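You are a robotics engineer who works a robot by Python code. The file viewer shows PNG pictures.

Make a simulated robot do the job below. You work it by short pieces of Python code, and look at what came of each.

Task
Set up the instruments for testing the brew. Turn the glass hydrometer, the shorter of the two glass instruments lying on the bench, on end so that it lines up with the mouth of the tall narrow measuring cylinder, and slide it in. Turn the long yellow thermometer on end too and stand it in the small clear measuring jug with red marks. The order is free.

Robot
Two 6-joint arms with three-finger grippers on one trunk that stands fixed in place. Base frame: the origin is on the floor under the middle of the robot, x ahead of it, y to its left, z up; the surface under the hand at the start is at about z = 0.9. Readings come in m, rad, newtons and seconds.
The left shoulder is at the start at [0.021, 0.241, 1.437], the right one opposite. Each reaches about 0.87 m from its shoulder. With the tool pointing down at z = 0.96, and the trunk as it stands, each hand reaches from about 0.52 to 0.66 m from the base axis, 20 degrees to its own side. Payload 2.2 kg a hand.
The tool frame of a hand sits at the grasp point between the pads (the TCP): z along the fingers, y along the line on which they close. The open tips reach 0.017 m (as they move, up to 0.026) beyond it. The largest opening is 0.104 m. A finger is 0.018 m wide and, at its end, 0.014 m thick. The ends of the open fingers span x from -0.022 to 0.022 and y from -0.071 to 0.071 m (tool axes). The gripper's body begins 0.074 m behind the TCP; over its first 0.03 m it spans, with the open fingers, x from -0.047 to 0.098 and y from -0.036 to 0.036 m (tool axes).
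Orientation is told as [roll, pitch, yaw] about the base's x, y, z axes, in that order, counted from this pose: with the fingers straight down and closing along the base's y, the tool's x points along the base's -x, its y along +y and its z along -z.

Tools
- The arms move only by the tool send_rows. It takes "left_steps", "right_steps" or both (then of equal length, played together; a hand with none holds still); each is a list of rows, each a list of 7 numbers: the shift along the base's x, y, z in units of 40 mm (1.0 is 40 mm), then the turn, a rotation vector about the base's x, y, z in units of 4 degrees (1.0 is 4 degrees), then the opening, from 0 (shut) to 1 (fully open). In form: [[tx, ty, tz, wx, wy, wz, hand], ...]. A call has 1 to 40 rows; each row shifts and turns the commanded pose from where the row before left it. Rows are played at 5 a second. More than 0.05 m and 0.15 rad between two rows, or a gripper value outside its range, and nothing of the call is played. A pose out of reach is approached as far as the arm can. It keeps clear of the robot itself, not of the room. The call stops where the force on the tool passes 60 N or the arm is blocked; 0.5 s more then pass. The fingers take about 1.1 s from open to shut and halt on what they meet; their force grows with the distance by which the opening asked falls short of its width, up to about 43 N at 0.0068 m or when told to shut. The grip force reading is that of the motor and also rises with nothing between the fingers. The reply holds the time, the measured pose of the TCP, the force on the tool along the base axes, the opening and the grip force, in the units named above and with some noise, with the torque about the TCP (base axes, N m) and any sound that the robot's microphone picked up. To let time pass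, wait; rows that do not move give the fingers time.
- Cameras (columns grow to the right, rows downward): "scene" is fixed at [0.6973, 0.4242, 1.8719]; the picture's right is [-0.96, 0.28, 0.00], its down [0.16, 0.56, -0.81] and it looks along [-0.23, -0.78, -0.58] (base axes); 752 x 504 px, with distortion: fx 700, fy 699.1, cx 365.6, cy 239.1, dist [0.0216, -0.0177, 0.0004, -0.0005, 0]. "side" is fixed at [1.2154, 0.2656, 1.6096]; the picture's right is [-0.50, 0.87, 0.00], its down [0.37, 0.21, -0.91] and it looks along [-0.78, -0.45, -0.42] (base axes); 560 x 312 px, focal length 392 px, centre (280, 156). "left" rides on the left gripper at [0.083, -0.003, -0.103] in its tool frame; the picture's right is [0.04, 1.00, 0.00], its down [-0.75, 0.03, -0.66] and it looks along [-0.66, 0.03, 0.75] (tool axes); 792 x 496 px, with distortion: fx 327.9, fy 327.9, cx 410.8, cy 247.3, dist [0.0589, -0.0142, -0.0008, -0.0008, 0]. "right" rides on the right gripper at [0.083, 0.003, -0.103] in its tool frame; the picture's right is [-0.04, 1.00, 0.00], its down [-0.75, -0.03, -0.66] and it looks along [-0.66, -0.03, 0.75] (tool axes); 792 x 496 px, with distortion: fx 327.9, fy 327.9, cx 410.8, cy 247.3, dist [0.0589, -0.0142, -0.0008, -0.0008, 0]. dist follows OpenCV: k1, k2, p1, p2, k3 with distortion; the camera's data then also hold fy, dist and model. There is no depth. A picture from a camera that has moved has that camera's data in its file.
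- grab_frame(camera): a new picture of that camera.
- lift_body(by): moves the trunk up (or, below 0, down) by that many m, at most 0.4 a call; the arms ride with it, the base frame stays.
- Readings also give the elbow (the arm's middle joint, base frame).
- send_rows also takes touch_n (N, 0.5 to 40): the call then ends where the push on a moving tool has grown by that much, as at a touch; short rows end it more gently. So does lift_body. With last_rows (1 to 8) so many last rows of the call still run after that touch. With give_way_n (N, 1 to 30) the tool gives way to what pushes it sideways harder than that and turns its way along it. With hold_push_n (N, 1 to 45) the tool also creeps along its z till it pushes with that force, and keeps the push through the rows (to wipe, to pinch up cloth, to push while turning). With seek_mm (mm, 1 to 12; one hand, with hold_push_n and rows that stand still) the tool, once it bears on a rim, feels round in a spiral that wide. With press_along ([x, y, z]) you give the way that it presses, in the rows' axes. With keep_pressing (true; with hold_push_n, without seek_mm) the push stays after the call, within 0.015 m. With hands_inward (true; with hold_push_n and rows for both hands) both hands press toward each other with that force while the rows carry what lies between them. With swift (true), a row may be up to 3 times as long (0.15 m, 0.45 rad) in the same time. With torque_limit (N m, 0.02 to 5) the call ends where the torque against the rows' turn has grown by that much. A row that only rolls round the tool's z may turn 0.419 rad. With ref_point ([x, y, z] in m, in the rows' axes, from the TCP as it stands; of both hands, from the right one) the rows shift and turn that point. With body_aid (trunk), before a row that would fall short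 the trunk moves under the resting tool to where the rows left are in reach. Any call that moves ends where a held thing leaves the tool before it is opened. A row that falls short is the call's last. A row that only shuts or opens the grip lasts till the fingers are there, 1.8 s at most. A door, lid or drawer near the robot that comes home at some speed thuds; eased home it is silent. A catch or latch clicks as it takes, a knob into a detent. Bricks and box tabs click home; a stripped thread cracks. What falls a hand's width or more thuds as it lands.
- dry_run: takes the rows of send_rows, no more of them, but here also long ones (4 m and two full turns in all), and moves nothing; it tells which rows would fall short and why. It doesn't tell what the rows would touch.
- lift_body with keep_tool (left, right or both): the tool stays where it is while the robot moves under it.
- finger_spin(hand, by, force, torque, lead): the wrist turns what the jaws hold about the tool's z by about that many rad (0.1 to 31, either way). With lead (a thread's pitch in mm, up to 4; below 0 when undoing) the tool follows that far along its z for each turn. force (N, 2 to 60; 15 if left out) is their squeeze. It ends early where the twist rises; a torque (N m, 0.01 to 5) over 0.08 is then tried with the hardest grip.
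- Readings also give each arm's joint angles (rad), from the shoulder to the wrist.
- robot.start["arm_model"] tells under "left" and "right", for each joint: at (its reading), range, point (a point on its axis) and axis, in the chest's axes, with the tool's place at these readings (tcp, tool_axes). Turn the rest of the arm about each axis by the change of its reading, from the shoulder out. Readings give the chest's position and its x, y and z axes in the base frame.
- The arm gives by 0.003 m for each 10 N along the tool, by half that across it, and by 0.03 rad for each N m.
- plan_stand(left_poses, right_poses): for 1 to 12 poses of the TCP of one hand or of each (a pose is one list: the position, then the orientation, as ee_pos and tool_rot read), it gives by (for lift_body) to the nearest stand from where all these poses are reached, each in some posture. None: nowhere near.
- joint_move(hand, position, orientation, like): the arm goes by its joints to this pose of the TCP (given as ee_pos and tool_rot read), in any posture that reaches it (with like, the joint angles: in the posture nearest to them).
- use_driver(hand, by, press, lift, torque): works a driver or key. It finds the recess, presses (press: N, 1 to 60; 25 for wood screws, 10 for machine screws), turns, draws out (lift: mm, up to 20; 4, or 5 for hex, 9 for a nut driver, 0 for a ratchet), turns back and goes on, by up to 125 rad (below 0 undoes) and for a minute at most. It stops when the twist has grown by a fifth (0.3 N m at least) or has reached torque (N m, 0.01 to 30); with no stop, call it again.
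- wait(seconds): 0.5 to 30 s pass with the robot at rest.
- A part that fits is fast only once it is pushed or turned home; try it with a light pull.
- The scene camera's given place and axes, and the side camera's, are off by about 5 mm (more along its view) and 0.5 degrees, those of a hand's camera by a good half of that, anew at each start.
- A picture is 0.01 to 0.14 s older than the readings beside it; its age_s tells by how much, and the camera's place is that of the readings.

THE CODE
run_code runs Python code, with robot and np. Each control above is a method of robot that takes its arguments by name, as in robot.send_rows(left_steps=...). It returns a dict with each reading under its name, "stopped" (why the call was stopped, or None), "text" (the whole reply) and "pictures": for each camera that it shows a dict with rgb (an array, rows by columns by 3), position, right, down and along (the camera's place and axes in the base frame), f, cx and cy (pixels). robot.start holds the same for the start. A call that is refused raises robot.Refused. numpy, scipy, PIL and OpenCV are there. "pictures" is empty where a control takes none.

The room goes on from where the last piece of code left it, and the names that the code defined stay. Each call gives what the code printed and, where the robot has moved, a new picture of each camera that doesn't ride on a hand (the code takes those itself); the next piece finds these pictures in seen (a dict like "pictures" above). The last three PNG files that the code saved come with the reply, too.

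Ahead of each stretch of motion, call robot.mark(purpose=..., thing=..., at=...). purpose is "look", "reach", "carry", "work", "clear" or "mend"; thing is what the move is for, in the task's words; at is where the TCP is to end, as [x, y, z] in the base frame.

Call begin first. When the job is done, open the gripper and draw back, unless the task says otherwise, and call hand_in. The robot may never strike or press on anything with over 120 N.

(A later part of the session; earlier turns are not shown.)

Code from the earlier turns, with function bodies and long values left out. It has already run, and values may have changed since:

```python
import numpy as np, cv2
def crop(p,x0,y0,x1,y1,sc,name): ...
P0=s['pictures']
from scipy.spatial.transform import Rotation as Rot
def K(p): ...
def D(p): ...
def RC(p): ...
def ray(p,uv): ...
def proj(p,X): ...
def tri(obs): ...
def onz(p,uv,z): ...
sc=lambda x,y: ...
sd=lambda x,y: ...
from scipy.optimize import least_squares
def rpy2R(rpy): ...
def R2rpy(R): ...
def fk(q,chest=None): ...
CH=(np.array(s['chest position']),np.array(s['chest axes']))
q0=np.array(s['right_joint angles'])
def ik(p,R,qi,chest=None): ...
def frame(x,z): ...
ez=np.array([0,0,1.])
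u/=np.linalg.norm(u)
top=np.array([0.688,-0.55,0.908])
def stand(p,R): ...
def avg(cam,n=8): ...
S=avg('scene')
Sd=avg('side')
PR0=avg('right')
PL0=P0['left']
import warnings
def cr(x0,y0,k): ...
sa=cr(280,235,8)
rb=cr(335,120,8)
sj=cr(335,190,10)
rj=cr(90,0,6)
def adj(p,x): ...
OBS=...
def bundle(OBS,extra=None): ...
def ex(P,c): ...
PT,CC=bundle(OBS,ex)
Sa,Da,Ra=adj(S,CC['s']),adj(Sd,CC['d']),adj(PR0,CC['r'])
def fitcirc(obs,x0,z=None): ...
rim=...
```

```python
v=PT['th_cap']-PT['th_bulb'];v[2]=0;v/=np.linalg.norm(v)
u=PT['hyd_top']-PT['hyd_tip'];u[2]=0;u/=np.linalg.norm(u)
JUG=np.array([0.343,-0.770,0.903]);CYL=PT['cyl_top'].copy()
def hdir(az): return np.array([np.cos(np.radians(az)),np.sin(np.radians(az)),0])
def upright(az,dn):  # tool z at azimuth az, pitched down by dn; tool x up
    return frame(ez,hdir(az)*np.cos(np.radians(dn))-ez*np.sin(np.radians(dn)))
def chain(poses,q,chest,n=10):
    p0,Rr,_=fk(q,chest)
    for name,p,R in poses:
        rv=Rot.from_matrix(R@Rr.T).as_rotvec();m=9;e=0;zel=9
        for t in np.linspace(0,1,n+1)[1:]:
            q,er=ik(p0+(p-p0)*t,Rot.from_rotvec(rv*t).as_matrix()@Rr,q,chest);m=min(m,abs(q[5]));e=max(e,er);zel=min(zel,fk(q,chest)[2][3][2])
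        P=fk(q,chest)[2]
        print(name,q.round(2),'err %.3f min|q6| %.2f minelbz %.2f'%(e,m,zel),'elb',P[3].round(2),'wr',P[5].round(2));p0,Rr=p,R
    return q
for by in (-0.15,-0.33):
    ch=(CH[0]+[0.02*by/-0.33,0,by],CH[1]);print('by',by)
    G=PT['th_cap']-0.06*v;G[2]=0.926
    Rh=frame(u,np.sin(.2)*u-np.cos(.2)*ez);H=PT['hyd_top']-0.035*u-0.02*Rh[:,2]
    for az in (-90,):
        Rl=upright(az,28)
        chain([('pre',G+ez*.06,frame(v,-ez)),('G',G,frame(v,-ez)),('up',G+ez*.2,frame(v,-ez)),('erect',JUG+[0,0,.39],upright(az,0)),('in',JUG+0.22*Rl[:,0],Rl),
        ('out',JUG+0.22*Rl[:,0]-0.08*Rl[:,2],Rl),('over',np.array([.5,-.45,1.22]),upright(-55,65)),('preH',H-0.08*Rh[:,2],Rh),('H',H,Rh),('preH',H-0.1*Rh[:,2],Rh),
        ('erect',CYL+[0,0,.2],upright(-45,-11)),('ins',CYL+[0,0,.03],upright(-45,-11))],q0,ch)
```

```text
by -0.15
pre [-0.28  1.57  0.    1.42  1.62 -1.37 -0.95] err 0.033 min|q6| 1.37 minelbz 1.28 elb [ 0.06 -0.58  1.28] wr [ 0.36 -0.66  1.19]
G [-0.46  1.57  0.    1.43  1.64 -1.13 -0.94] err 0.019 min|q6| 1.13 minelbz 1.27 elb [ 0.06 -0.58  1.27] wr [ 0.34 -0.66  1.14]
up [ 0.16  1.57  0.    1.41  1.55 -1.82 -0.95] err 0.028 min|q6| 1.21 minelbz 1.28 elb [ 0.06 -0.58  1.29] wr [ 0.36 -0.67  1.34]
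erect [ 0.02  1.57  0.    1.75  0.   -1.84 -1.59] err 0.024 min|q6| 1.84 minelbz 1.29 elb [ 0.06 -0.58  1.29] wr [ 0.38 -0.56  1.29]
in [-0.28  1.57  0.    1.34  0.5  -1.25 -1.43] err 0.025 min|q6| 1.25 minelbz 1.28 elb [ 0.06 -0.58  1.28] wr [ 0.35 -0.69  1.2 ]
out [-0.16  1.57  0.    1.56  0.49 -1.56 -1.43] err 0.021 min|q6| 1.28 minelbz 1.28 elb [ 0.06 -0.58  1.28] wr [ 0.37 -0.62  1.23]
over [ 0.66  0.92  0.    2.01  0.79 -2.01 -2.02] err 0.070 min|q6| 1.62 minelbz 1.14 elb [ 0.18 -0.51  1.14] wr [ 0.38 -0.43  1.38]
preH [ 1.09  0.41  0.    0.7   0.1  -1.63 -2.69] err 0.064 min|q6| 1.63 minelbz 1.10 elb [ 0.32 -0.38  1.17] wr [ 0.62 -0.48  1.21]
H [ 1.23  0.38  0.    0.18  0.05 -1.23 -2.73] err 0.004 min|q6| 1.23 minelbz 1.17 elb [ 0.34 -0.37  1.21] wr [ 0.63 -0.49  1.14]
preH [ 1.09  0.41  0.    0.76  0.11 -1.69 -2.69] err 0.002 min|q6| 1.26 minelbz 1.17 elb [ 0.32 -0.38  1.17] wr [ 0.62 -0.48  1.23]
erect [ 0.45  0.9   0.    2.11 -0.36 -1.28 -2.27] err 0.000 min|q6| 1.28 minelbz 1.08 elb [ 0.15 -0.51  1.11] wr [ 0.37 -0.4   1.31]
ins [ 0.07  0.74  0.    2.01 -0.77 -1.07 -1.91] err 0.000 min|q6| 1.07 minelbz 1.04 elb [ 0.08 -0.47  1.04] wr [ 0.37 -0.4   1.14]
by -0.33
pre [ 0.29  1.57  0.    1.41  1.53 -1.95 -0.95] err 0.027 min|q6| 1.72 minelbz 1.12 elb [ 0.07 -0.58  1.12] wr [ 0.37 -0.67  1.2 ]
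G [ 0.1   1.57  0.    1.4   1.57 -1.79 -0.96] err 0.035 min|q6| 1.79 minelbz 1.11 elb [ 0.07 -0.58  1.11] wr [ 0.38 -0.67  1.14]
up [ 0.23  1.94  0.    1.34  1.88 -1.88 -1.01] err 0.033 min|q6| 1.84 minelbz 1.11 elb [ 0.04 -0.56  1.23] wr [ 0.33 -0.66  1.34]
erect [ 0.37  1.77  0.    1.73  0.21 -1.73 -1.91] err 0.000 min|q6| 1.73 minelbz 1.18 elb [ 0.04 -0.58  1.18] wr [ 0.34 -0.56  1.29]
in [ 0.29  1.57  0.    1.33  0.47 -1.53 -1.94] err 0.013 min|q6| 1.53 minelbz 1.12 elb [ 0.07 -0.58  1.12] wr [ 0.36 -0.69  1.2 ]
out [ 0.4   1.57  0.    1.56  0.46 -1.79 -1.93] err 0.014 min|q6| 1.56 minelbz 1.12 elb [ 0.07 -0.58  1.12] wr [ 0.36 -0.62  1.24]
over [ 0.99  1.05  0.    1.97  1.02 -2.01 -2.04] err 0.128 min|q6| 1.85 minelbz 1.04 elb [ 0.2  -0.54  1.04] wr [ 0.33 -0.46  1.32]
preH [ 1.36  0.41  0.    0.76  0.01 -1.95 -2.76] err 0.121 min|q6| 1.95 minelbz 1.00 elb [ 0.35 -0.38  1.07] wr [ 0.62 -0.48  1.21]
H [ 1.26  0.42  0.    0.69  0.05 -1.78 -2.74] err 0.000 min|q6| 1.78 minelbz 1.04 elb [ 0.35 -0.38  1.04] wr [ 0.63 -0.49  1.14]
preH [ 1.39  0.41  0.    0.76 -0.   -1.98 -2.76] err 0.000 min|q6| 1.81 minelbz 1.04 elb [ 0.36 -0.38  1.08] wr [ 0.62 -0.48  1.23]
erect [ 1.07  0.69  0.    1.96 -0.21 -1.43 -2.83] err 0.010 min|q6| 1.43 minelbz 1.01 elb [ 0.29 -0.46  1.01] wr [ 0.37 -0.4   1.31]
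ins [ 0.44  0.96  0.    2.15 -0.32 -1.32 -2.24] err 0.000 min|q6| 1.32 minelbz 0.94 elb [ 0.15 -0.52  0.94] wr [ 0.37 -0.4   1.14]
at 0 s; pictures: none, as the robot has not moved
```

```python
G=PT['th_cap']-0.07*v;G[2]=0.926;print(G)
qd,e=ik(G+ez*.07,frame(v,-ez),[-0.3,1.0,0,1.4,1.2,-1.2,-1.0]);print(qd,e)
for nm,qq in (('up',q0),('down',qd)):
  for az in (-90,-110,-135):
    print(nm,az);Rl=upright(az,28)
    L=[('pre',G+ez*.07,frame(v,-ez)),('G',G,frame(v,-ez)),('up',G+ez*.06,frame(v,-ez)),('mid',G+ez*.25,upright((az-135)/2,35)),('erect',JUG+[0,0,.375],upright(az,0)),('in',JUG+0.21*Rl[:,0],Rl),
        ('out',JUG+0.21*Rl[:,0]-0.08*Rl[:,2],Rl)]
    chain(L,qq,CH)
```

```text
[ 0.3355 -0.6485  0.926 ]
[-0.0561  1.0941  0.      1.295   1.124  -1.3886 -1.0353] 3.449256838495885e-12
up -90
pre [-0.06  1.09  0.    1.3   1.12 -1.39 -1.04] err 0.025 min|q6| 1.13 minelbz 1.28 elb [ 0.04 -0.55  1.28] wr [ 0.34 -0.65  1.21]
G [ 0.05  0.91  0.    1.1   0.95 -1.33 -1.17] err 0.000 min|q6| 1.33 minelbz 1.23 elb [ 0.06 -0.51  1.23] wr [ 0.34 -0.65  1.14]
up [-0.04  1.07  0.    1.27  1.1  -1.39 -1.05] err 0.000 min|q6| 1.34 minelbz 1.23 elb [ 0.04 -0.54  1.27] wr [ 0.34 -0.65  1.2 ]
mid [ 0.04  1.03  0.    1.8   0.13 -2.01 -1.33] err 0.032 min|q6| 1.47 minelbz 1.25 elb [ 0.06 -0.54  1.26] wr [ 0.37 -0.5   1.3 ]
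erect [-0.21  1.3   0.    1.71 -0.27 -1.71 -1.39] err 0.025 min|q6| 1.71 minelbz 1.24 elb [ 0.03 -0.57  1.34] wr [ 0.34 -0.56  1.28]
in [ 0.11  1.    0.    1.07 -0.09 -1.12 -1.62] err 0.000 min|q6| 1.12 minelbz 1.26 elb [ 0.07 -0.53  1.26] wr [ 0.34 -0.68  1.19]
out [-0.1   1.12  0.    1.45  0.04 -1.41 -1.48] err 0.000 min|q6| 1.15 minelbz 1.26 elb [ 0.04 -0.55  1.29] wr [ 0.34 -0.61  1.23]
up -110
pre [-0.06  1.09  0.    1.3   1.12 -1.39 -1.04] err 0.025 min|q6| 1.13 minelbz 1.28 elb [ 0.04 -0.55  1.28] wr [ 0.34 -0.65  1.21]
G [ 0.05  0.91  0.    1.1   0.95 -1.33 -1.17] err 0.000 min|q6| 1.33 minelbz 1.23 elb [ 0.06 -0.51  1.23] wr [ 0.34 -0.65  1.14]
up [-0.04  1.07  0.    1.27  1.1  -1.39 -1.05] err 0.000 min|q6| 1.34 minelbz 1.23 elb [ 0.04 -0.54  1.27] wr [ 0.34 -0.65  1.2 ]
mid [ 0.02  1.12  0.    1.77  0.32 -2.01 -1.15] err 0.053 min|q6| 1.48 minelbz 1.25 elb [ 0.05 -0.55  1.29] wr [ 0.37 -0.52  1.31]
erect [ 0.26  0.91  0.    1.43 -0.72 -1.81 -1.75] err 0.046 min|q6| 1.81 minelbz 1.21 elb [ 0.1  -0.51  1.24] wr [ 0.42 -0.57  1.28]
in [ 0.31  0.91  0.    0.91 -0.23 -1.37 -1.54] err 0.000 min|q6| 1.37 minelbz 1.24 elb [ 0.11 -0.51  1.25] wr [ 0.37 -0.69  1.19]
out [ 0.23  0.92  0.    1.23 -0.2  -1.65 -1.54] err 0.000 min|q6| 1.40 minelbz 1.24 elb [ 0.1  -0.51  1.24] wr [ 0.4  -0.62  1.23]
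up -135
pre [-0.06  1.09  0.    1.3   1.12 -1.39 -1.04] err 0.025 min|q6| 1.13 minelbz 1.28 elb [ 0.04 -0.55  1.28] wr [ 0.34 -0.65  1.21]
G [ 0.05  0.91  0.    1.1   0.95 -1.33 -1.17] err 0.000 min|q6| 1.33 minelbz 1.23 elb [ 0.06 -0.51  1.23] wr [ 0.34 -0.65  1.14]
up [-0.04  1.07  0.    1.27  1.1  -1.39 -1.05] err 0.000 min|q6| 1.34 minelbz 1.23 elb [ 0.04 -0.54  1.27] wr [ 0.34 -0.65  1.2 ]
mid [-0.05  1.28  0.    1.77  0.65 -2.01 -0.85] err 0.076 min|q6| 1.50 minelbz 1.25 elb [ 0.05 -0.57  1.34] wr [ 0.36 -0.54  1.33]
erect [ 0.72  0.72  0.    0.86 -1.09 -1.9  -1.71] err 0.086 min|q6| 1.90 minelbz 1.23 elb [ 0.21 -0.47  1.26] wr [ 0.49 -0.62  1.28]
in [ 0.64  0.83  0.    0.52 -0.43 -1.55 -1.38] err 0.000 min|q6| 1.55 minelbz 1.26 elb [ 0.18 -0.49  1.27] wr [ 0.41 -0.71  1.19]
out [ 0.65  0.77  0.    0.74 -0.47 -1.77 -1.43] err 0.000 min|q6| 1.58 minelbz 1.26 elb [ 0.19 -0.48  1.26] wr [ 0.46 -0.66  1.23]
down -90
pre [-0.06  1.09  0.    1.3   1.12 -1.39 -1.04] err 0.000 min|q6| 1.39 minelbz 1.28 elb [ 0.04 -0.55  1.28] wr [ 0.34 -0.65  1.21]
G [ 0.05  0.91  0.    1.1   0.95 -1.33 -1.17] err 0.000 min|q6| 1.33 minelbz 1.23 elb [ 0.06 -0.51  1.23] wr [ 0.34 -0.65  1.14]
up [-0.04  1.07  0.    1.27  1.1  -1.39 -1.05] err 0.000 min|q6| 1.34 minelbz 1.23 elb [ 0.04 -0.54  1.27] wr [ 0.34 -0.65  1.2 ]
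mid [ 0.04  1.03  0.    1.8   0.13 -2.01 -1.33] err 0.032 min|q6| 1.47 minelbz 1.25 elb [ 0.06 -0.54  1.26] wr [ 0.37 -0.5   1.3 ]
erect [-0.21  1.3   0.    1.71 -0.27 -1.71 -1.39] err 0.025 min|q6| 1.71 minelbz 1.24 elb [ 0.03 -0.57  1.34] wr [ 0.34 -0.56  1.28]
in [ 0.11  1.    0.    1.07 -0.09 -1.12 -1.62] err 0.000 min|q6| 1.12 minelbz 1.26 elb [ 0.07 -0.53  1.26] wr [ 0.34 -0.68  1.19]
out [-0.1   1.12  0.    1.45  0.04 -1.41 -1.48] err 0.000 min|q6| 1.15 minelbz 1.26 elb [ 0.04 -0.55  1.29] wr [ 0.34 -0.61  1.23]
down -110
pre [-0.06  1.09  0.    1.3   1.12 -1.39 -1.04] err 0.000 min|q6| 1.39 minelbz 1.28 elb [ 0.04 -0.55  1.28] wr [ 0.34 -0.65  1.21]
G [ 0.05  0.91  0.    1.1   0.95 -1.33 -1.17] err 0.000 min|q6| 1.33 minelbz 1.23 elb [ 0.06 -0.51  1.23] wr [ 0.34 -0.65  1.14]
up [-0.04  1.07  0.    1.27  1.1  -1.39 -1.05] err 0.000 min|q6| 1.34 minelbz 1.23 elb [ 0.04 -0.54  1.27] wr [ 0.34 -0.65  1.2 ]
mid [ 0.02  1.12  0.    1.77  0.32 -2.01 -1.15] err 0.053 min|q6| 1.48 minelbz 1.25 elb [ 0.05 -0.55  1.29] wr [ 0.37 -0.52  1.31]
erect [ 0.26  0.91  0.    1.43 -0.72 -1.81 -1.75] err 0.046 min|q6| 1.81 minelbz 1.21 elb [ 0.1  -0.51  1.24] wr [ 0.42 -0.57  1.28]
in [ 0.31  0.91  0.    0.91 -0.23 -1.37 -1.54] err 0.000 min|q6| 1.37 minelbz 1.24 elb [ 0.11 -0.51  1.25] wr [ 0.37 -0.69  1.19]
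out [ 0.23  0.92  0.    1.23 -0.2  -1.65 -1.54] err 0.000 min|q6| 1.40 minelbz 1.24 elb [ 0.1  -0.51  1.24] wr [ 0.4  -0.62  1.23]
down -135
pre [-0.06  1.09  0.    1.3   1.12 -1.39 -1.04] err 0.000 min|q6| 1.39 minelbz 1.28 elb [ 0.04 -0.55  1.28] wr [ 0.34 -0.65  1.21]
G [ 0.05  0.91  0.    1.1   0.95 -1.33 -1.17] err 0.000 min|q6| 1.33 minelbz 1.23 elb [ 0.06 -0.51  1.23] wr [ 0.34 -0.65  1.14]
up [-0.04  1.07  0.    1.27  1.1  -1.39 -1.05] err 0.000 min|q6| 1.34 minelbz 1.23 elb [ 0.04 -0.54  1.27] wr [ 0.34 -0.65  1.2 ]
mid [-0.05  1.28  0.    1.77  0.65 -2.01 -0.85] err 0.076 min|q6| 1.50 minelbz 1.25 elb [ 0.05 -0.57  1.34] wr [ 0.36 -0.54  1.33]
erect [ 0.72  0.72  0.    0.86 -1.09 -1.9  -1.71] err 0.086 min|q6| 1.90 minelbz 1.23 elb [ 0.21 -0.47  1.26] wr [ 0.49 -0.62  1.28]
in [ 0.64  0.83  0.    0.52 -0.43 -1.55 -1.38] err 0.000 min|q6| 1.55 minelbz 1.26 elb [ 0.18 -0.49  1.27] wr [ 0.41 -0.71  1.19]
out [ 0.65  0.77  0.    0.74 -0.47 -1.77 -1.43] err 0.000 min|q6| 1.58 minelbz 1.26 elb [ 0.19 -0.48  1.26] wr [ 0.46 -0.66  1.23]
at 0 s; pictures: none, as the robot has not moved
```

```python
G=PT['th_cap']-0.078*v;G[2]=0.926
RG=frame(v,-ez)
hov=G+np.array([0.0,0.012,0.135])
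qh,e=ik(hov,RG,qd);print(hov,qh,e)
for t in np.linspace(0,1,11):
    p,R,P=fk(q0+(qh-q0)*t);print(p,R[:,2],P[3])
crop(Sd,175,0,250,70,12,'a.png')
crop(S,470,20,530,75,14,'b.png')
```

```text
[ 0.3412 -0.6308  1.061 ] [-0.165   1.299   0.      1.4719  1.3164 -1.3774 -0.8838] 9.7698593207154e-12
[ 0.3264 -0.4674  1.3989] [ 0.0009 -0.0004 -1.    ] [ 0.0205 -0.5521  1.5857]
[ 0.3447 -0.4849  1.3773] [ 0.0284  0.0157 -0.9995] [ 0.0301 -0.5616  1.5636]
[ 0.3603 -0.503   1.3527] [ 0.0509  0.0281 -0.9983] [ 0.038  -0.5695  1.5404]
[ 0.3728 -0.5214  1.3251] [ 0.0679  0.0364 -0.997 ] [ 0.0442 -0.5757  1.5163]
[ 0.3817 -0.5398  1.2944] [ 0.0791  0.0407 -0.996 ] [ 0.0486 -0.5802  1.4916]
[ 0.3868 -0.5579  1.2608] [ 0.0839  0.041  -0.9956] [ 0.0512 -0.5831  1.4664]
[ 0.3875 -0.5753  1.2246] [ 0.0818  0.0378 -0.9959] [ 0.0519 -0.5842  1.441 ]
[ 0.3835 -0.5917  1.1861] [ 0.0726  0.0314 -0.9969] [ 0.0507 -0.5837  1.4156]
[ 0.3746 -0.6067  1.1456] [ 0.056   0.0225 -0.9982] [ 0.0476 -0.5814  1.3904]
[ 0.3606 -0.6199  1.1037] [ 0.0318  0.0118 -0.9994] [ 0.0427 -0.5774  1.3657]
[ 0.3412 -0.6308  1.061 ] [ 0.  0. -1.] [ 0.036  -0.5717  1.3416]
at 0 s; pictures: a.png, b.png
```

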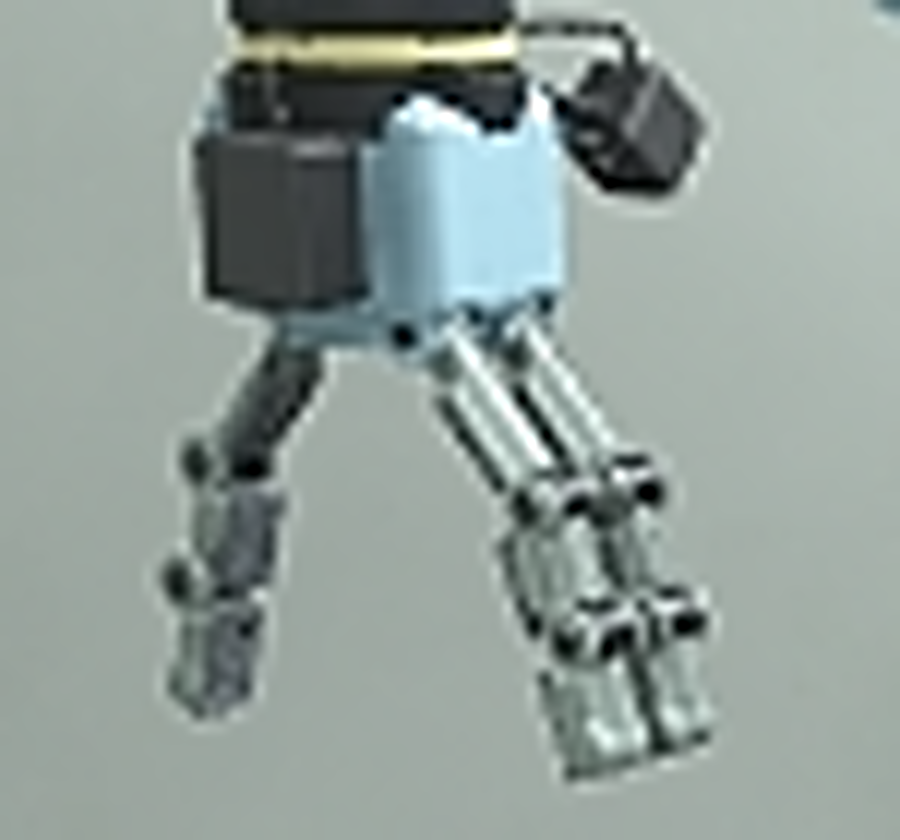

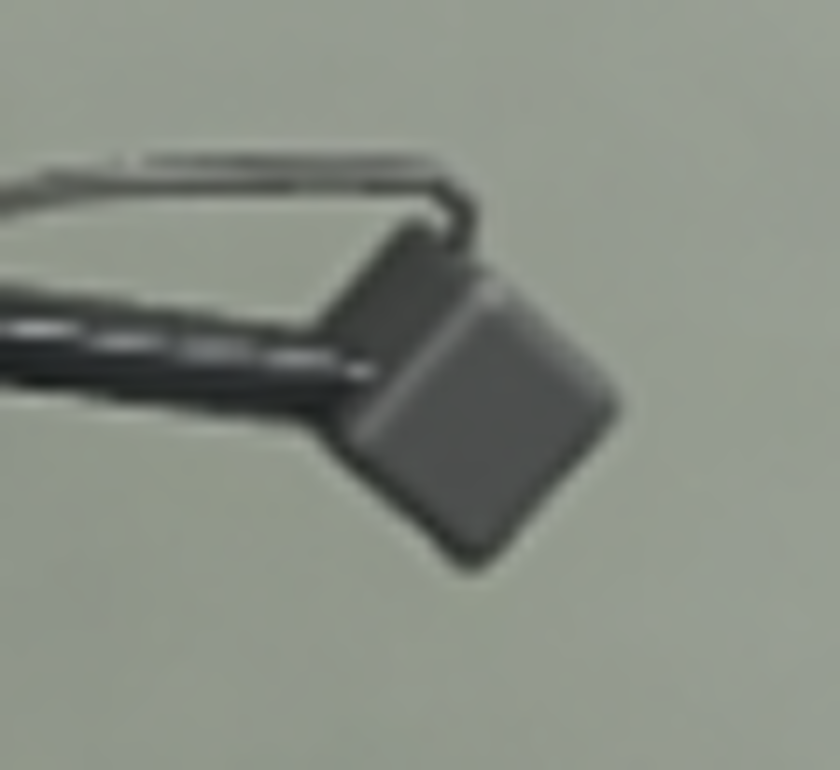

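```python
fl=lambda a:[float(x) for x in a]
def show(r):
    global ST,CH
    ST=r
    if 'chest position' in r: CH=(np.array(r['chest position']),np.array(r['chest axes']))
    print('\n'.join(l for l in r['text'].split('\n') if not l.startswith('left_')));return r
robot.mark(purpose='reach',thing='long yellow thermometer',at=fl(G))
r=show(robot.joint_move(hand='right',position=fl(hov),orientation=fl(R2rpy(RG)),like=fl(qh)))
PR1=avg('right')
crop(PR1,0,0,792,496,2,'a.png')
print({k:proj(adj(PR1,CC['r']),X)[0]*2 for k,X in PT.items()})
```

```text
t: 1.9
right_ee_pos: [0.3404, -0.6319, 1.0606]
right_tool_rot: [-0.002, -0.002, 0.781]
right_wrist_force: [0.2, 0.3, -0.2]
right_moment: [0.0, -0.01, -0.01]
right_opening: 0.104
right_finger_force: 0.1
right_joint angles: [-0.159, 1.295, 0.0, 1.471, 1.311, -1.381, -0.88]
right_elbow: [0.0339, -0.5718, 1.3398]
trunk travel left (down, up): [-0.629, 0.113]
chest position: [0.0018, -0.0, 1.4372]
chest axes: [[1.0, 0.0, -0.003], [0.0, 1.0, 0.0001], [0.003, -0.0001, 1.0]]
{'hyd_tip': array([862.8742, 677.6367]), 'hyd_top': array([567.2023, 687.2379]), 'hyd_neck': array([716.241, 681.236]), 'th_bulb': array([823.5855, 551.3674]), 'th_cap': array([ 781.7959, -116.231 ]), 'cyl_top': array([ 605.6444, 1203.3898]), 'cyl_base': array([718.0305, 553.4957]), 'spout': array([311.9734, 323.0888])}
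at 2 s; pictures: scene, side, a.png
```

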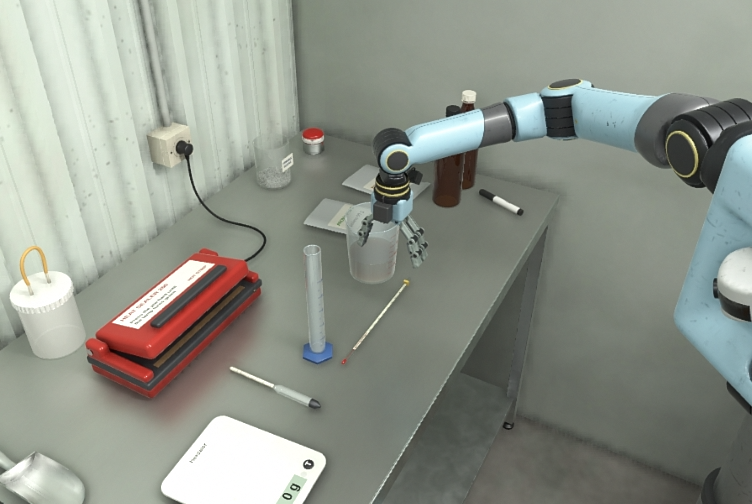

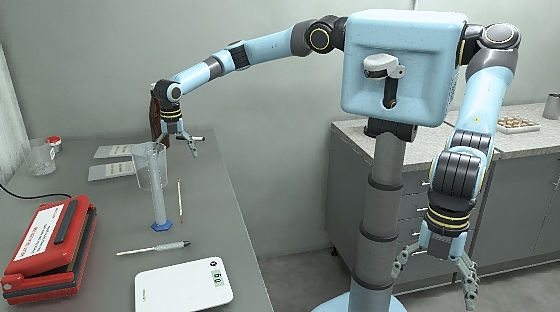

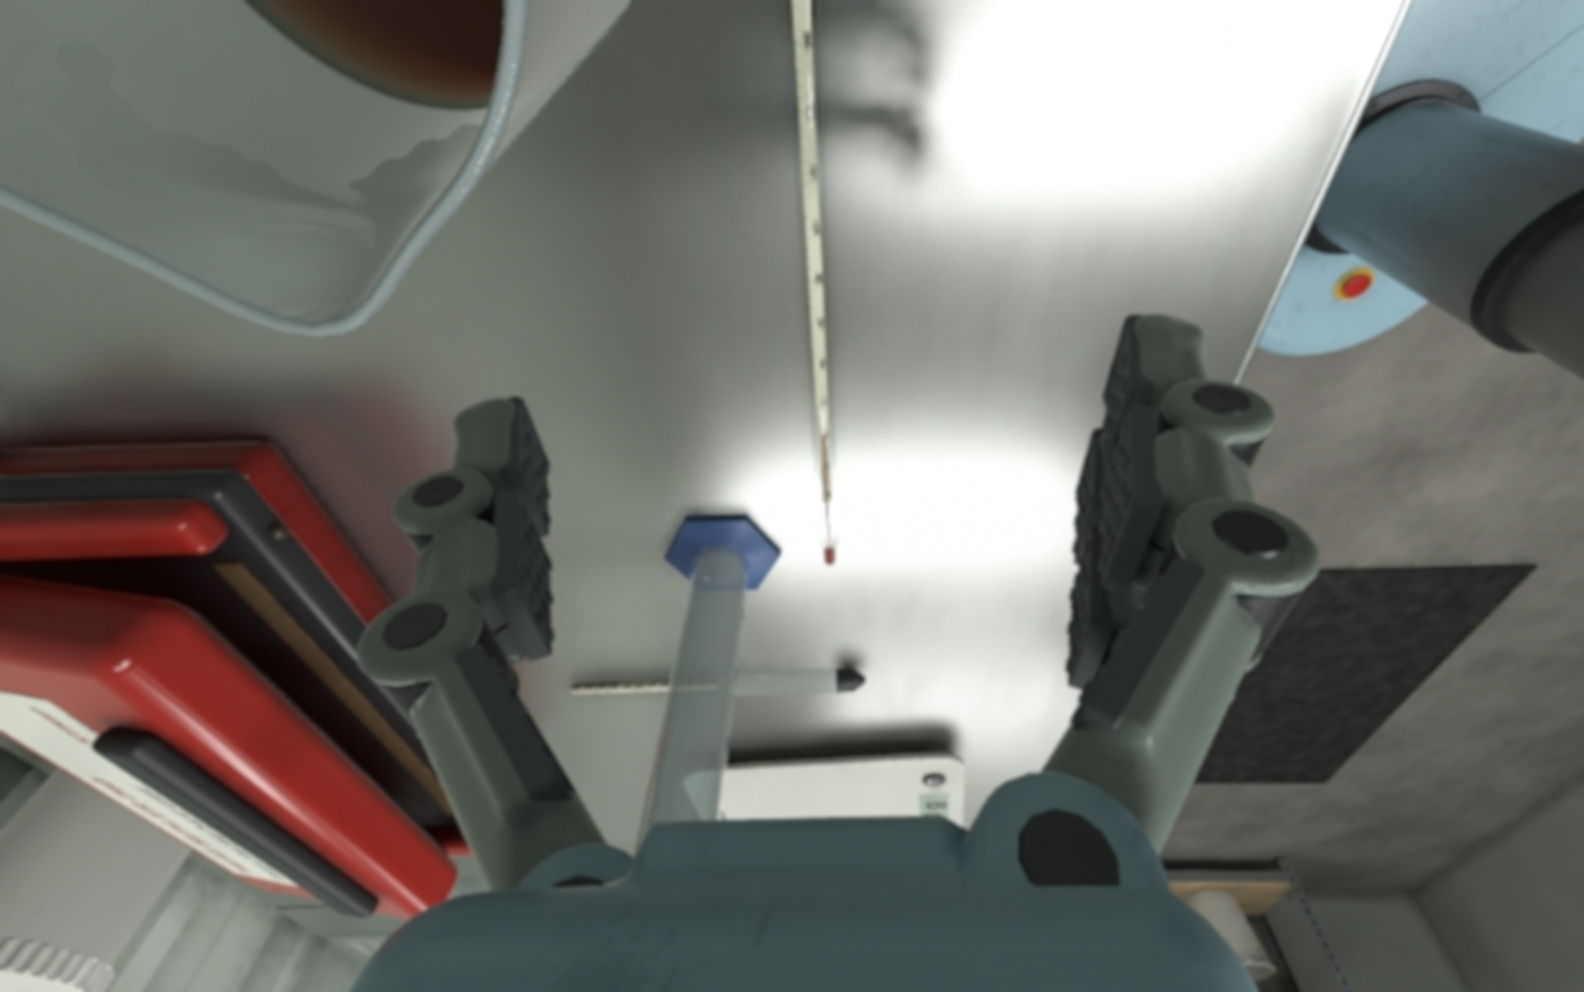

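```python
r2=cr(0,0,2)
for k,uv in {'hyd_tip':(865,678),'hyd_top':(572,690),'th_bulb':(829.5,554),'cyl_base':(723,553),'spout':(322,329)}.items(): OBS[k].append(('r',PR1,r2(*uv)))
def linedist(p,A,B,uv):
    o,d=ray(p,uv);n=np.cross(A-o,B-o);return p['f']*(n@d)/np.linalg.norm(n)
def ex2(P,c): return ex(P,c)+[linedist(adj(PR1,c['r']),P['th_bulb'],P['th_cap'],r2(802,10))/0.8]
PT,CC=bundle(OBS,ex2)
Sa,Da,Ra,R1=adj(S,CC['s']),adj(Sd,CC['d']),adj(PR0,CC['r']),adj(PR1,CC['r'])
rim=[(Sa,sj(*a)) for a in ((108,275),(170,172),(290,130),(390,120),(500,142),(590,190),(645,275),(600,362),(510,412))]+[(Ra,rj(*a)) for a in ((90,200),(130,90),(270,35),(420,75),(570,175),(690,315),(190,480),(330,625),(480,695),(110,335))]+[(R1,r2(*a)) for a in ((516,5),(508,70),(490,140))]
print('rim',fitcirc(rim,[.35,-.79,1.03,.05]))
print('base',fitcirc([(Sa,sj(*a)) for a in ((150,820),(190,885),(280,928),(380,940),(480,922),(560,880),(598,815))],[.35,-.79,.9,.05],z=PT['th_bulb'][2]))
print(onz(R1,r2(792,10),.903),onz(R1,r2(812,10),.903),onz(R1,r2(829.5,564),.903))
crop(PR1,270,230,450,370,7,'a.png');crop(PR1,370,0,440,120,8,'b.png')
```

```text
hyd_tip [ 0.5439 -0.4073  0.9085] [0.0014 0.0018 0.0027]
hyd_top [ 0.6871 -0.5473  0.9086] [0.0015 0.0018 0.0027]
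hyd_neck [ 0.6149 -0.4767  0.9077] [0.0015 0.0021 0.003 ]
th_bulb [ 0.4752 -0.5053  0.9045] [0.0013 0.0017 0.0027]
th_cap [ 0.2833 -0.6971  0.9065] [0.0014 0.0018 0.0028]
cyl_top [ 0.5166 -0.5489  1.1485] [0.0012 0.0016 0.0024]
cyl_base [ 0.5165 -0.5491  0.9037] [0.0013 0.0016 0.0028]
spout [ 0.3882 -0.7178  1.0456] [0.0013 0.0013 0.0027]
cost 27.354500676136475 80 [[-0.0011 -0.0012 -0.0042 -0.0028  0.0032  0.0009]
 [ 0.0009 -0.0013  0.0044  0.0012 -0.007   0.005 ]
 [-0.0011 -0.0014 -0.0002  0.0006  0.     -0.0014]]
rim (array([ 0.34  , -0.7695,  1.0442,  0.0594]), np.float64(0.003036975318482689))
base (array([ 0.3419, -0.7662,  0.9045,  0.051 ]), np.float64(0.0004985576510652956))
[ 0.3045 -0.6798  0.903 ] [ 0.3003 -0.6752  0.903 ] [ 0.4825 -0.4982  0.903 ]
at 2 s; pictures: a.png, b.png
```

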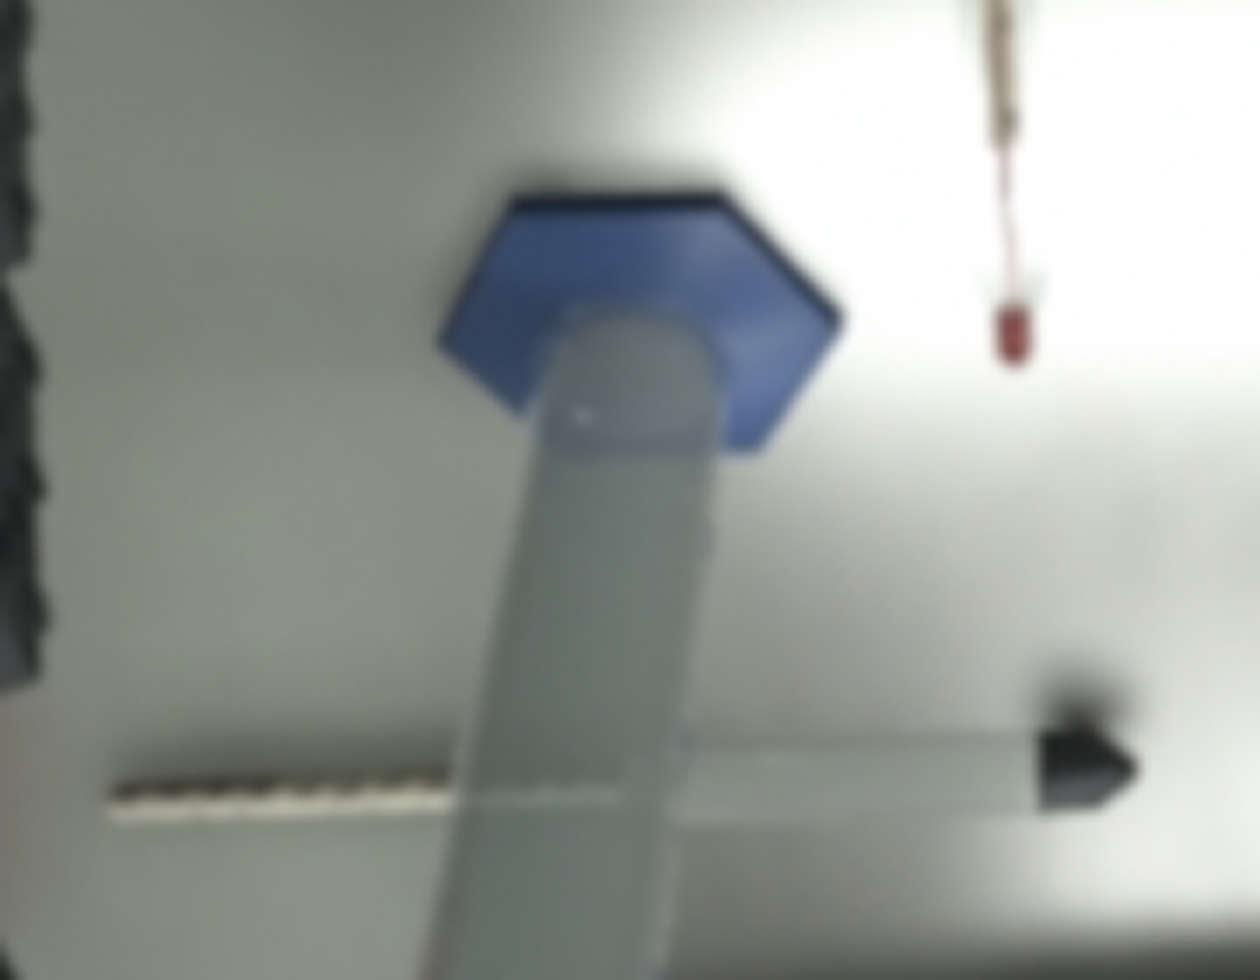

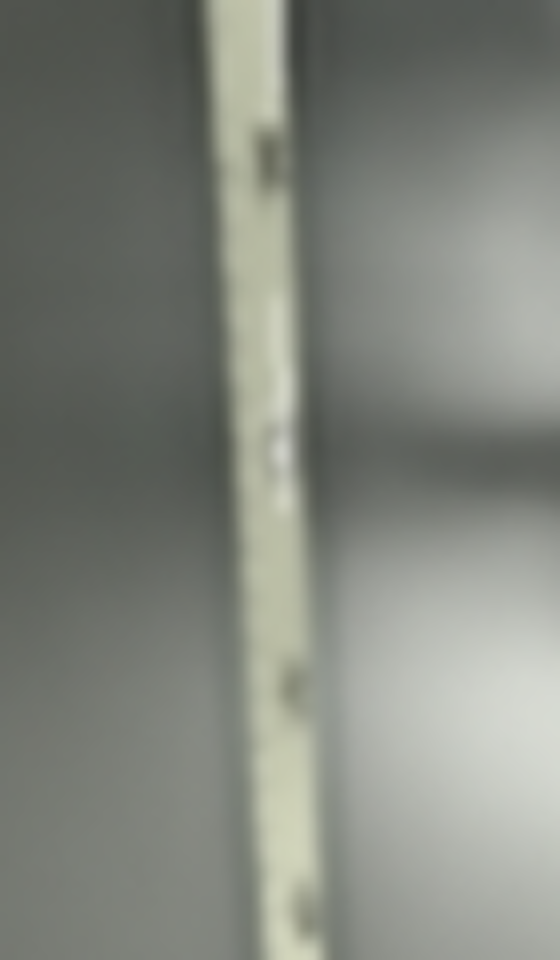

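```python
CT={'position':np.array([0.083,0.003,-0.103]),'f':327.9,'fy':327.9,'cx':410.8,'cy':247.3,'dist':PR0['dist']}
def pose(r=None):
    r=r or ST;return np.array(r['right_ee_pos']),rpy2R(r['right_tool_rot'])
p_,R_=pose()
CT['position']=R_.T@(PR1['position']-p_)
for k in ('right','down','along'): CT[k]=R_.T@PR1[k]
print(CT)
def onx(p,uv,x,ax=0):
    o,d=ray(p,uv);return o+d*(x-o[ax])/d[ax]
for nm,uv,x in (('k1',(415,627),.011),('k2',(436,492),.011),('tip',(517,398),.009),('K0',(1068,858),.026),('K1',(1249,533),.024),('K2',(1221,398),.024),('Tip',(1132,316),.022)): print(nm,onx(CT,r2(*uv),x))
CMD=[hov.copy(),RG.copy(),1.0]
def mkrows(path):
    p,R=CMD[0],CMD[1];rows=[]
    for P,Q,g in path:
        rows.append(fl((P-p)/0.04)+fl(Rot.from_matrix(Q@R.T).as_rotvec()/np.radians(4))+[float(g)]);p,R=P,Q
    return rows
def play(path,**kw):
    r=show(robot.send_rows(right_steps=mkrows(path),**kw))
    if r['stopped']: CMD[0],CMD[1]=pose(r);CMD[2]=path[-1][2]
    else: CMD[:]=[np.array(path[-1][0]),np.array(path[-1][1]),path[-1][2]]
    p,R=pose(r);print('stopped',r['stopped'],'err',p-path[-1][0],Rot.from_matrix(R@path[-1][1].T).as_rotvec());return r
def ease(n): t=np.linspace(0,1,n+1)[1:];return t*t*(3-2*t)
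def line(P,Q,g,n,start=None,smooth=True):
    p,R,g0=start or CMD;rv=Rot.from_matrix(Q@R.T).as_rotvec()
    return [(p+(P-p)*t,Rot.from_rotvec(rv*t).as_matrix()@R,g) for t in (ease(n) if smooth else np.linspace(0,1,n+1)[1:])]
v=PT['th_cap']-PT['th_bulb'];v[2]=0;v/=np.linalg.norm(v);RG=frame(v,-ez)
G=PT['th_cap']-0.078*v;G[2]=0.936
path=line(G,RG,0.2,9)
path=[(P,Q,g) for (P,Q,_),g in zip(path,[.8,.6,.4,.25,.2,.2,.2,.2,.2])]
print(robot.dry_run(right_steps=mkrows(path))['text'])
r=play(path)
PR2=avg('right');crop(PR2,0,0,792,496,2,'a.png')
```

```text
{'position': array([ 0.0813,  0.0025, -0.1025]), 'f': 327.9, 'fy': 327.9, 'cx': 410.8, 'cy': 247.3, 'dist': array([ 0.0589, -0.0142, -0.0008, -0.0008,  0.    ]), 'right': array([-0.0381,  0.9992, -0.0002]), 'down': array([-0.7559, -0.029 , -0.654 ]), 'along': array([-0.6536, -0.0247,  0.7565])}
k1 [ 0.011  -0.0549 -0.0459]
k2 [ 0.011  -0.0647 -0.0175]
tip [ 0.009  -0.0633  0.0146]
K0 [ 0.026   0.0193 -0.0819]
K1 [ 0.024   0.0511 -0.0453]
K2 [ 0.024   0.0607 -0.0165]
Tip [0.022  0.0593 0.0155]
every row is in reach
t: 4.0
right_ee_pos: [0.3381, -0.6409, 0.9357]
right_tool_rot: [0.004, 0.003, 0.785]
right_wrist_force: [0.5, 0.5, 1.8]
right_moment: [0.02, 0.06, 0.01]
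right_opening: 0.0213
right_finger_force: 0.0
right_joint angles: [0.042, 0.925, 0.0, 1.148, 0.955, -1.363, -1.126]
right_elbow: [0.0576, -0.5134, 1.2335]
right joints allow a turn about the tool's z of: [4.014, -1.745]
trunk travel left (down, up): [-0.629, 0.113]
chest position: [0.0018, -0.0001, 1.4372]
chest axes: [[1.0, 0.0, -0.003], [0.0, 1.0, 0.0002], [0.003, -0.0002, 1.0]]
stopped None err [-0.0003  0.0011 -0.0003] [0.0007 0.0049 0.0001]
at 4 s; pictures: scene, side, a.png
```

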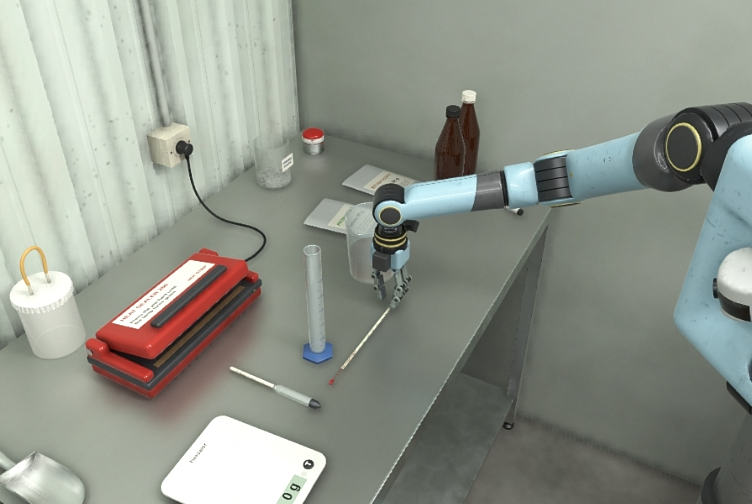

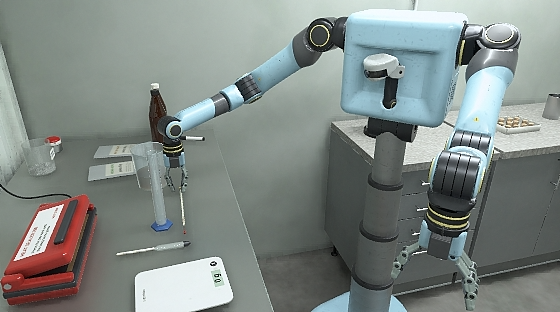

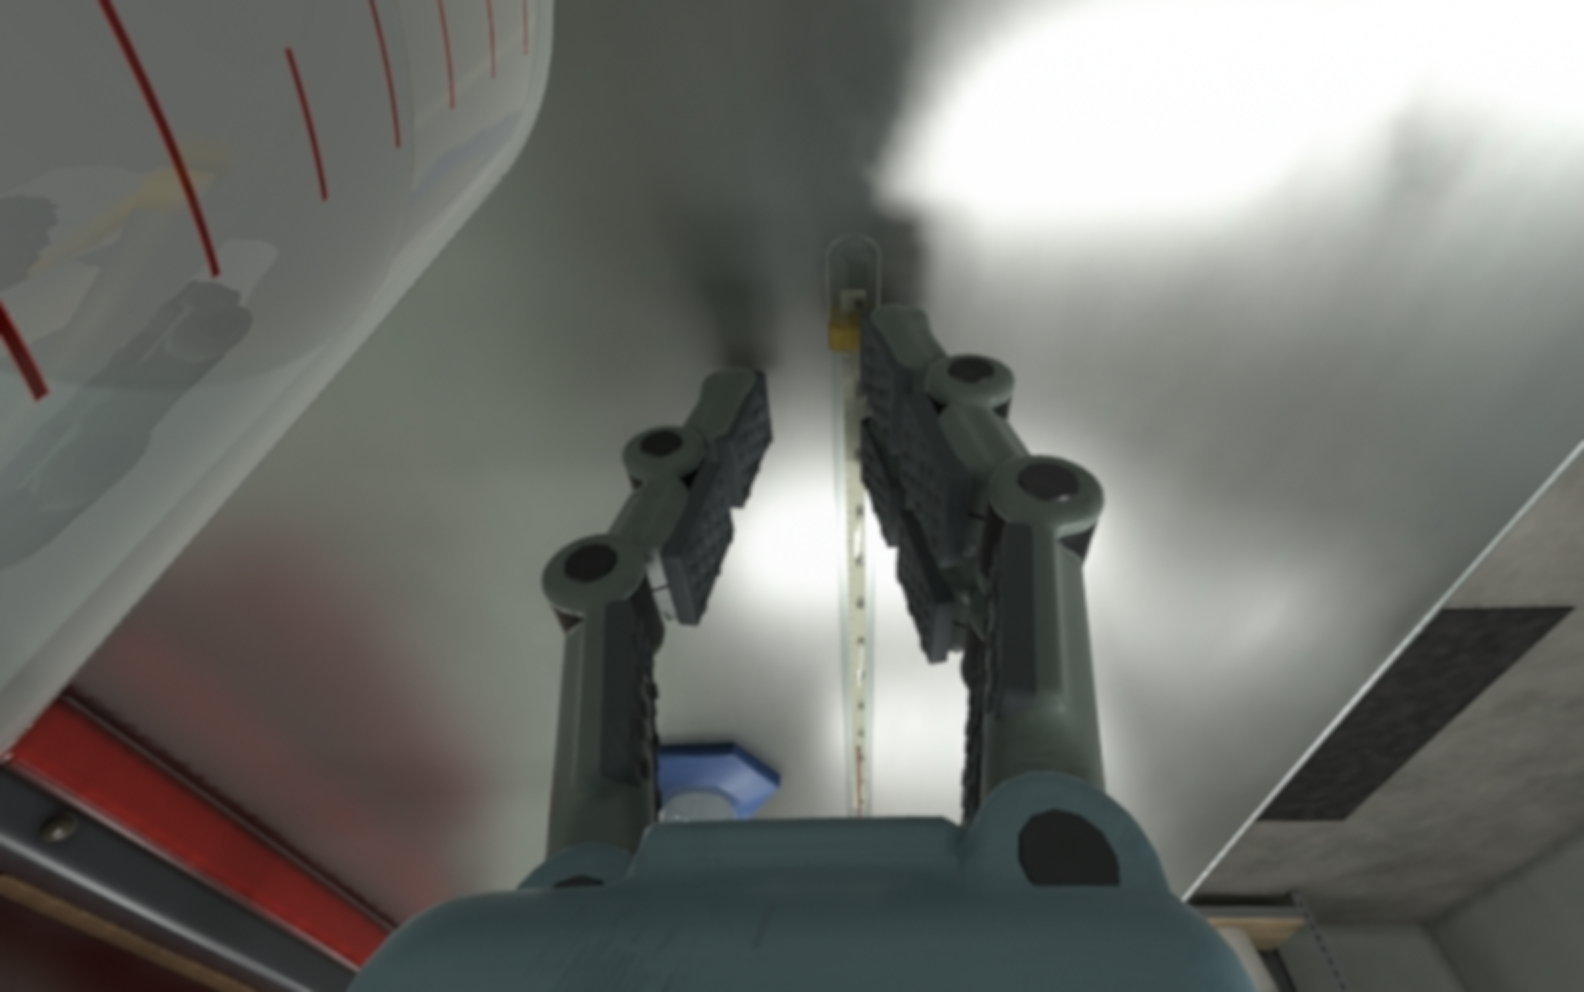

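```python
g=robot.grab_frame(camera='scene');print(g.keys(),g['text'])
S2=avg('scene');D2=avg('side')
crop(S2,200,180,440,430,4,'a.png')
df=np.clip(np.abs(S2['rgb'].astype(int)-S['rgb'].astype(int))*4,0,255).astype(np.uint8)
crop(df,200,180,440,430,4,'b.png')
crop(PR2,340,100,500,260,6,'c.png')
R2=adj(PR2,CC['r'])
for z in (0.904,0.91):
    print(z,[onz(R2,r2(*a),z) for a in ((853,236),(853,333),(857,600),(859,810))],onz(Sa,(331.3,381.5),z))
for nm,uv,x in (('k1',(590,563),.011),('k2',(661,442),.011),('tip',(764,371),.009),('K1',(1047,481),.024),('K2',(971,370),.024),('Tip',(863,318),.022)): print(nm,onx(CT,r2(*uv),x))
```

```text
dict_keys(['stopped', 'text', 'taken', 'pictures']) taken
0.904 [array([ 0.3085, -0.6617,  0.904 ]), array([ 0.3235, -0.647 ,  0.904 ]), array([ 0.3879, -0.5821,  0.904 ]), array([ 0.4914, -0.4789,  0.904 ])] [ 0.5102 -0.4626  0.904 ]
0.91 [array([ 0.3071, -0.6634,  0.91  ]), array([ 0.3215, -0.6493,  0.91  ]), array([ 0.383 , -0.5874,  0.91  ]), array([ 0.4819, -0.4888,  0.91  ])] [ 0.5114 -0.4571  0.91  ]
k1 [ 0.011  -0.0345 -0.035 ]
k2 [ 0.011  -0.0296 -0.005 ]
tip [ 0.009  -0.0128  0.0228]
K1 [ 0.024   0.0304 -0.0347]
K2 [ 0.024   0.0254 -0.0053]
Tip [0.022  0.0085 0.0195]
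at 4 s; pictures: a.png, b.png, c.png
```

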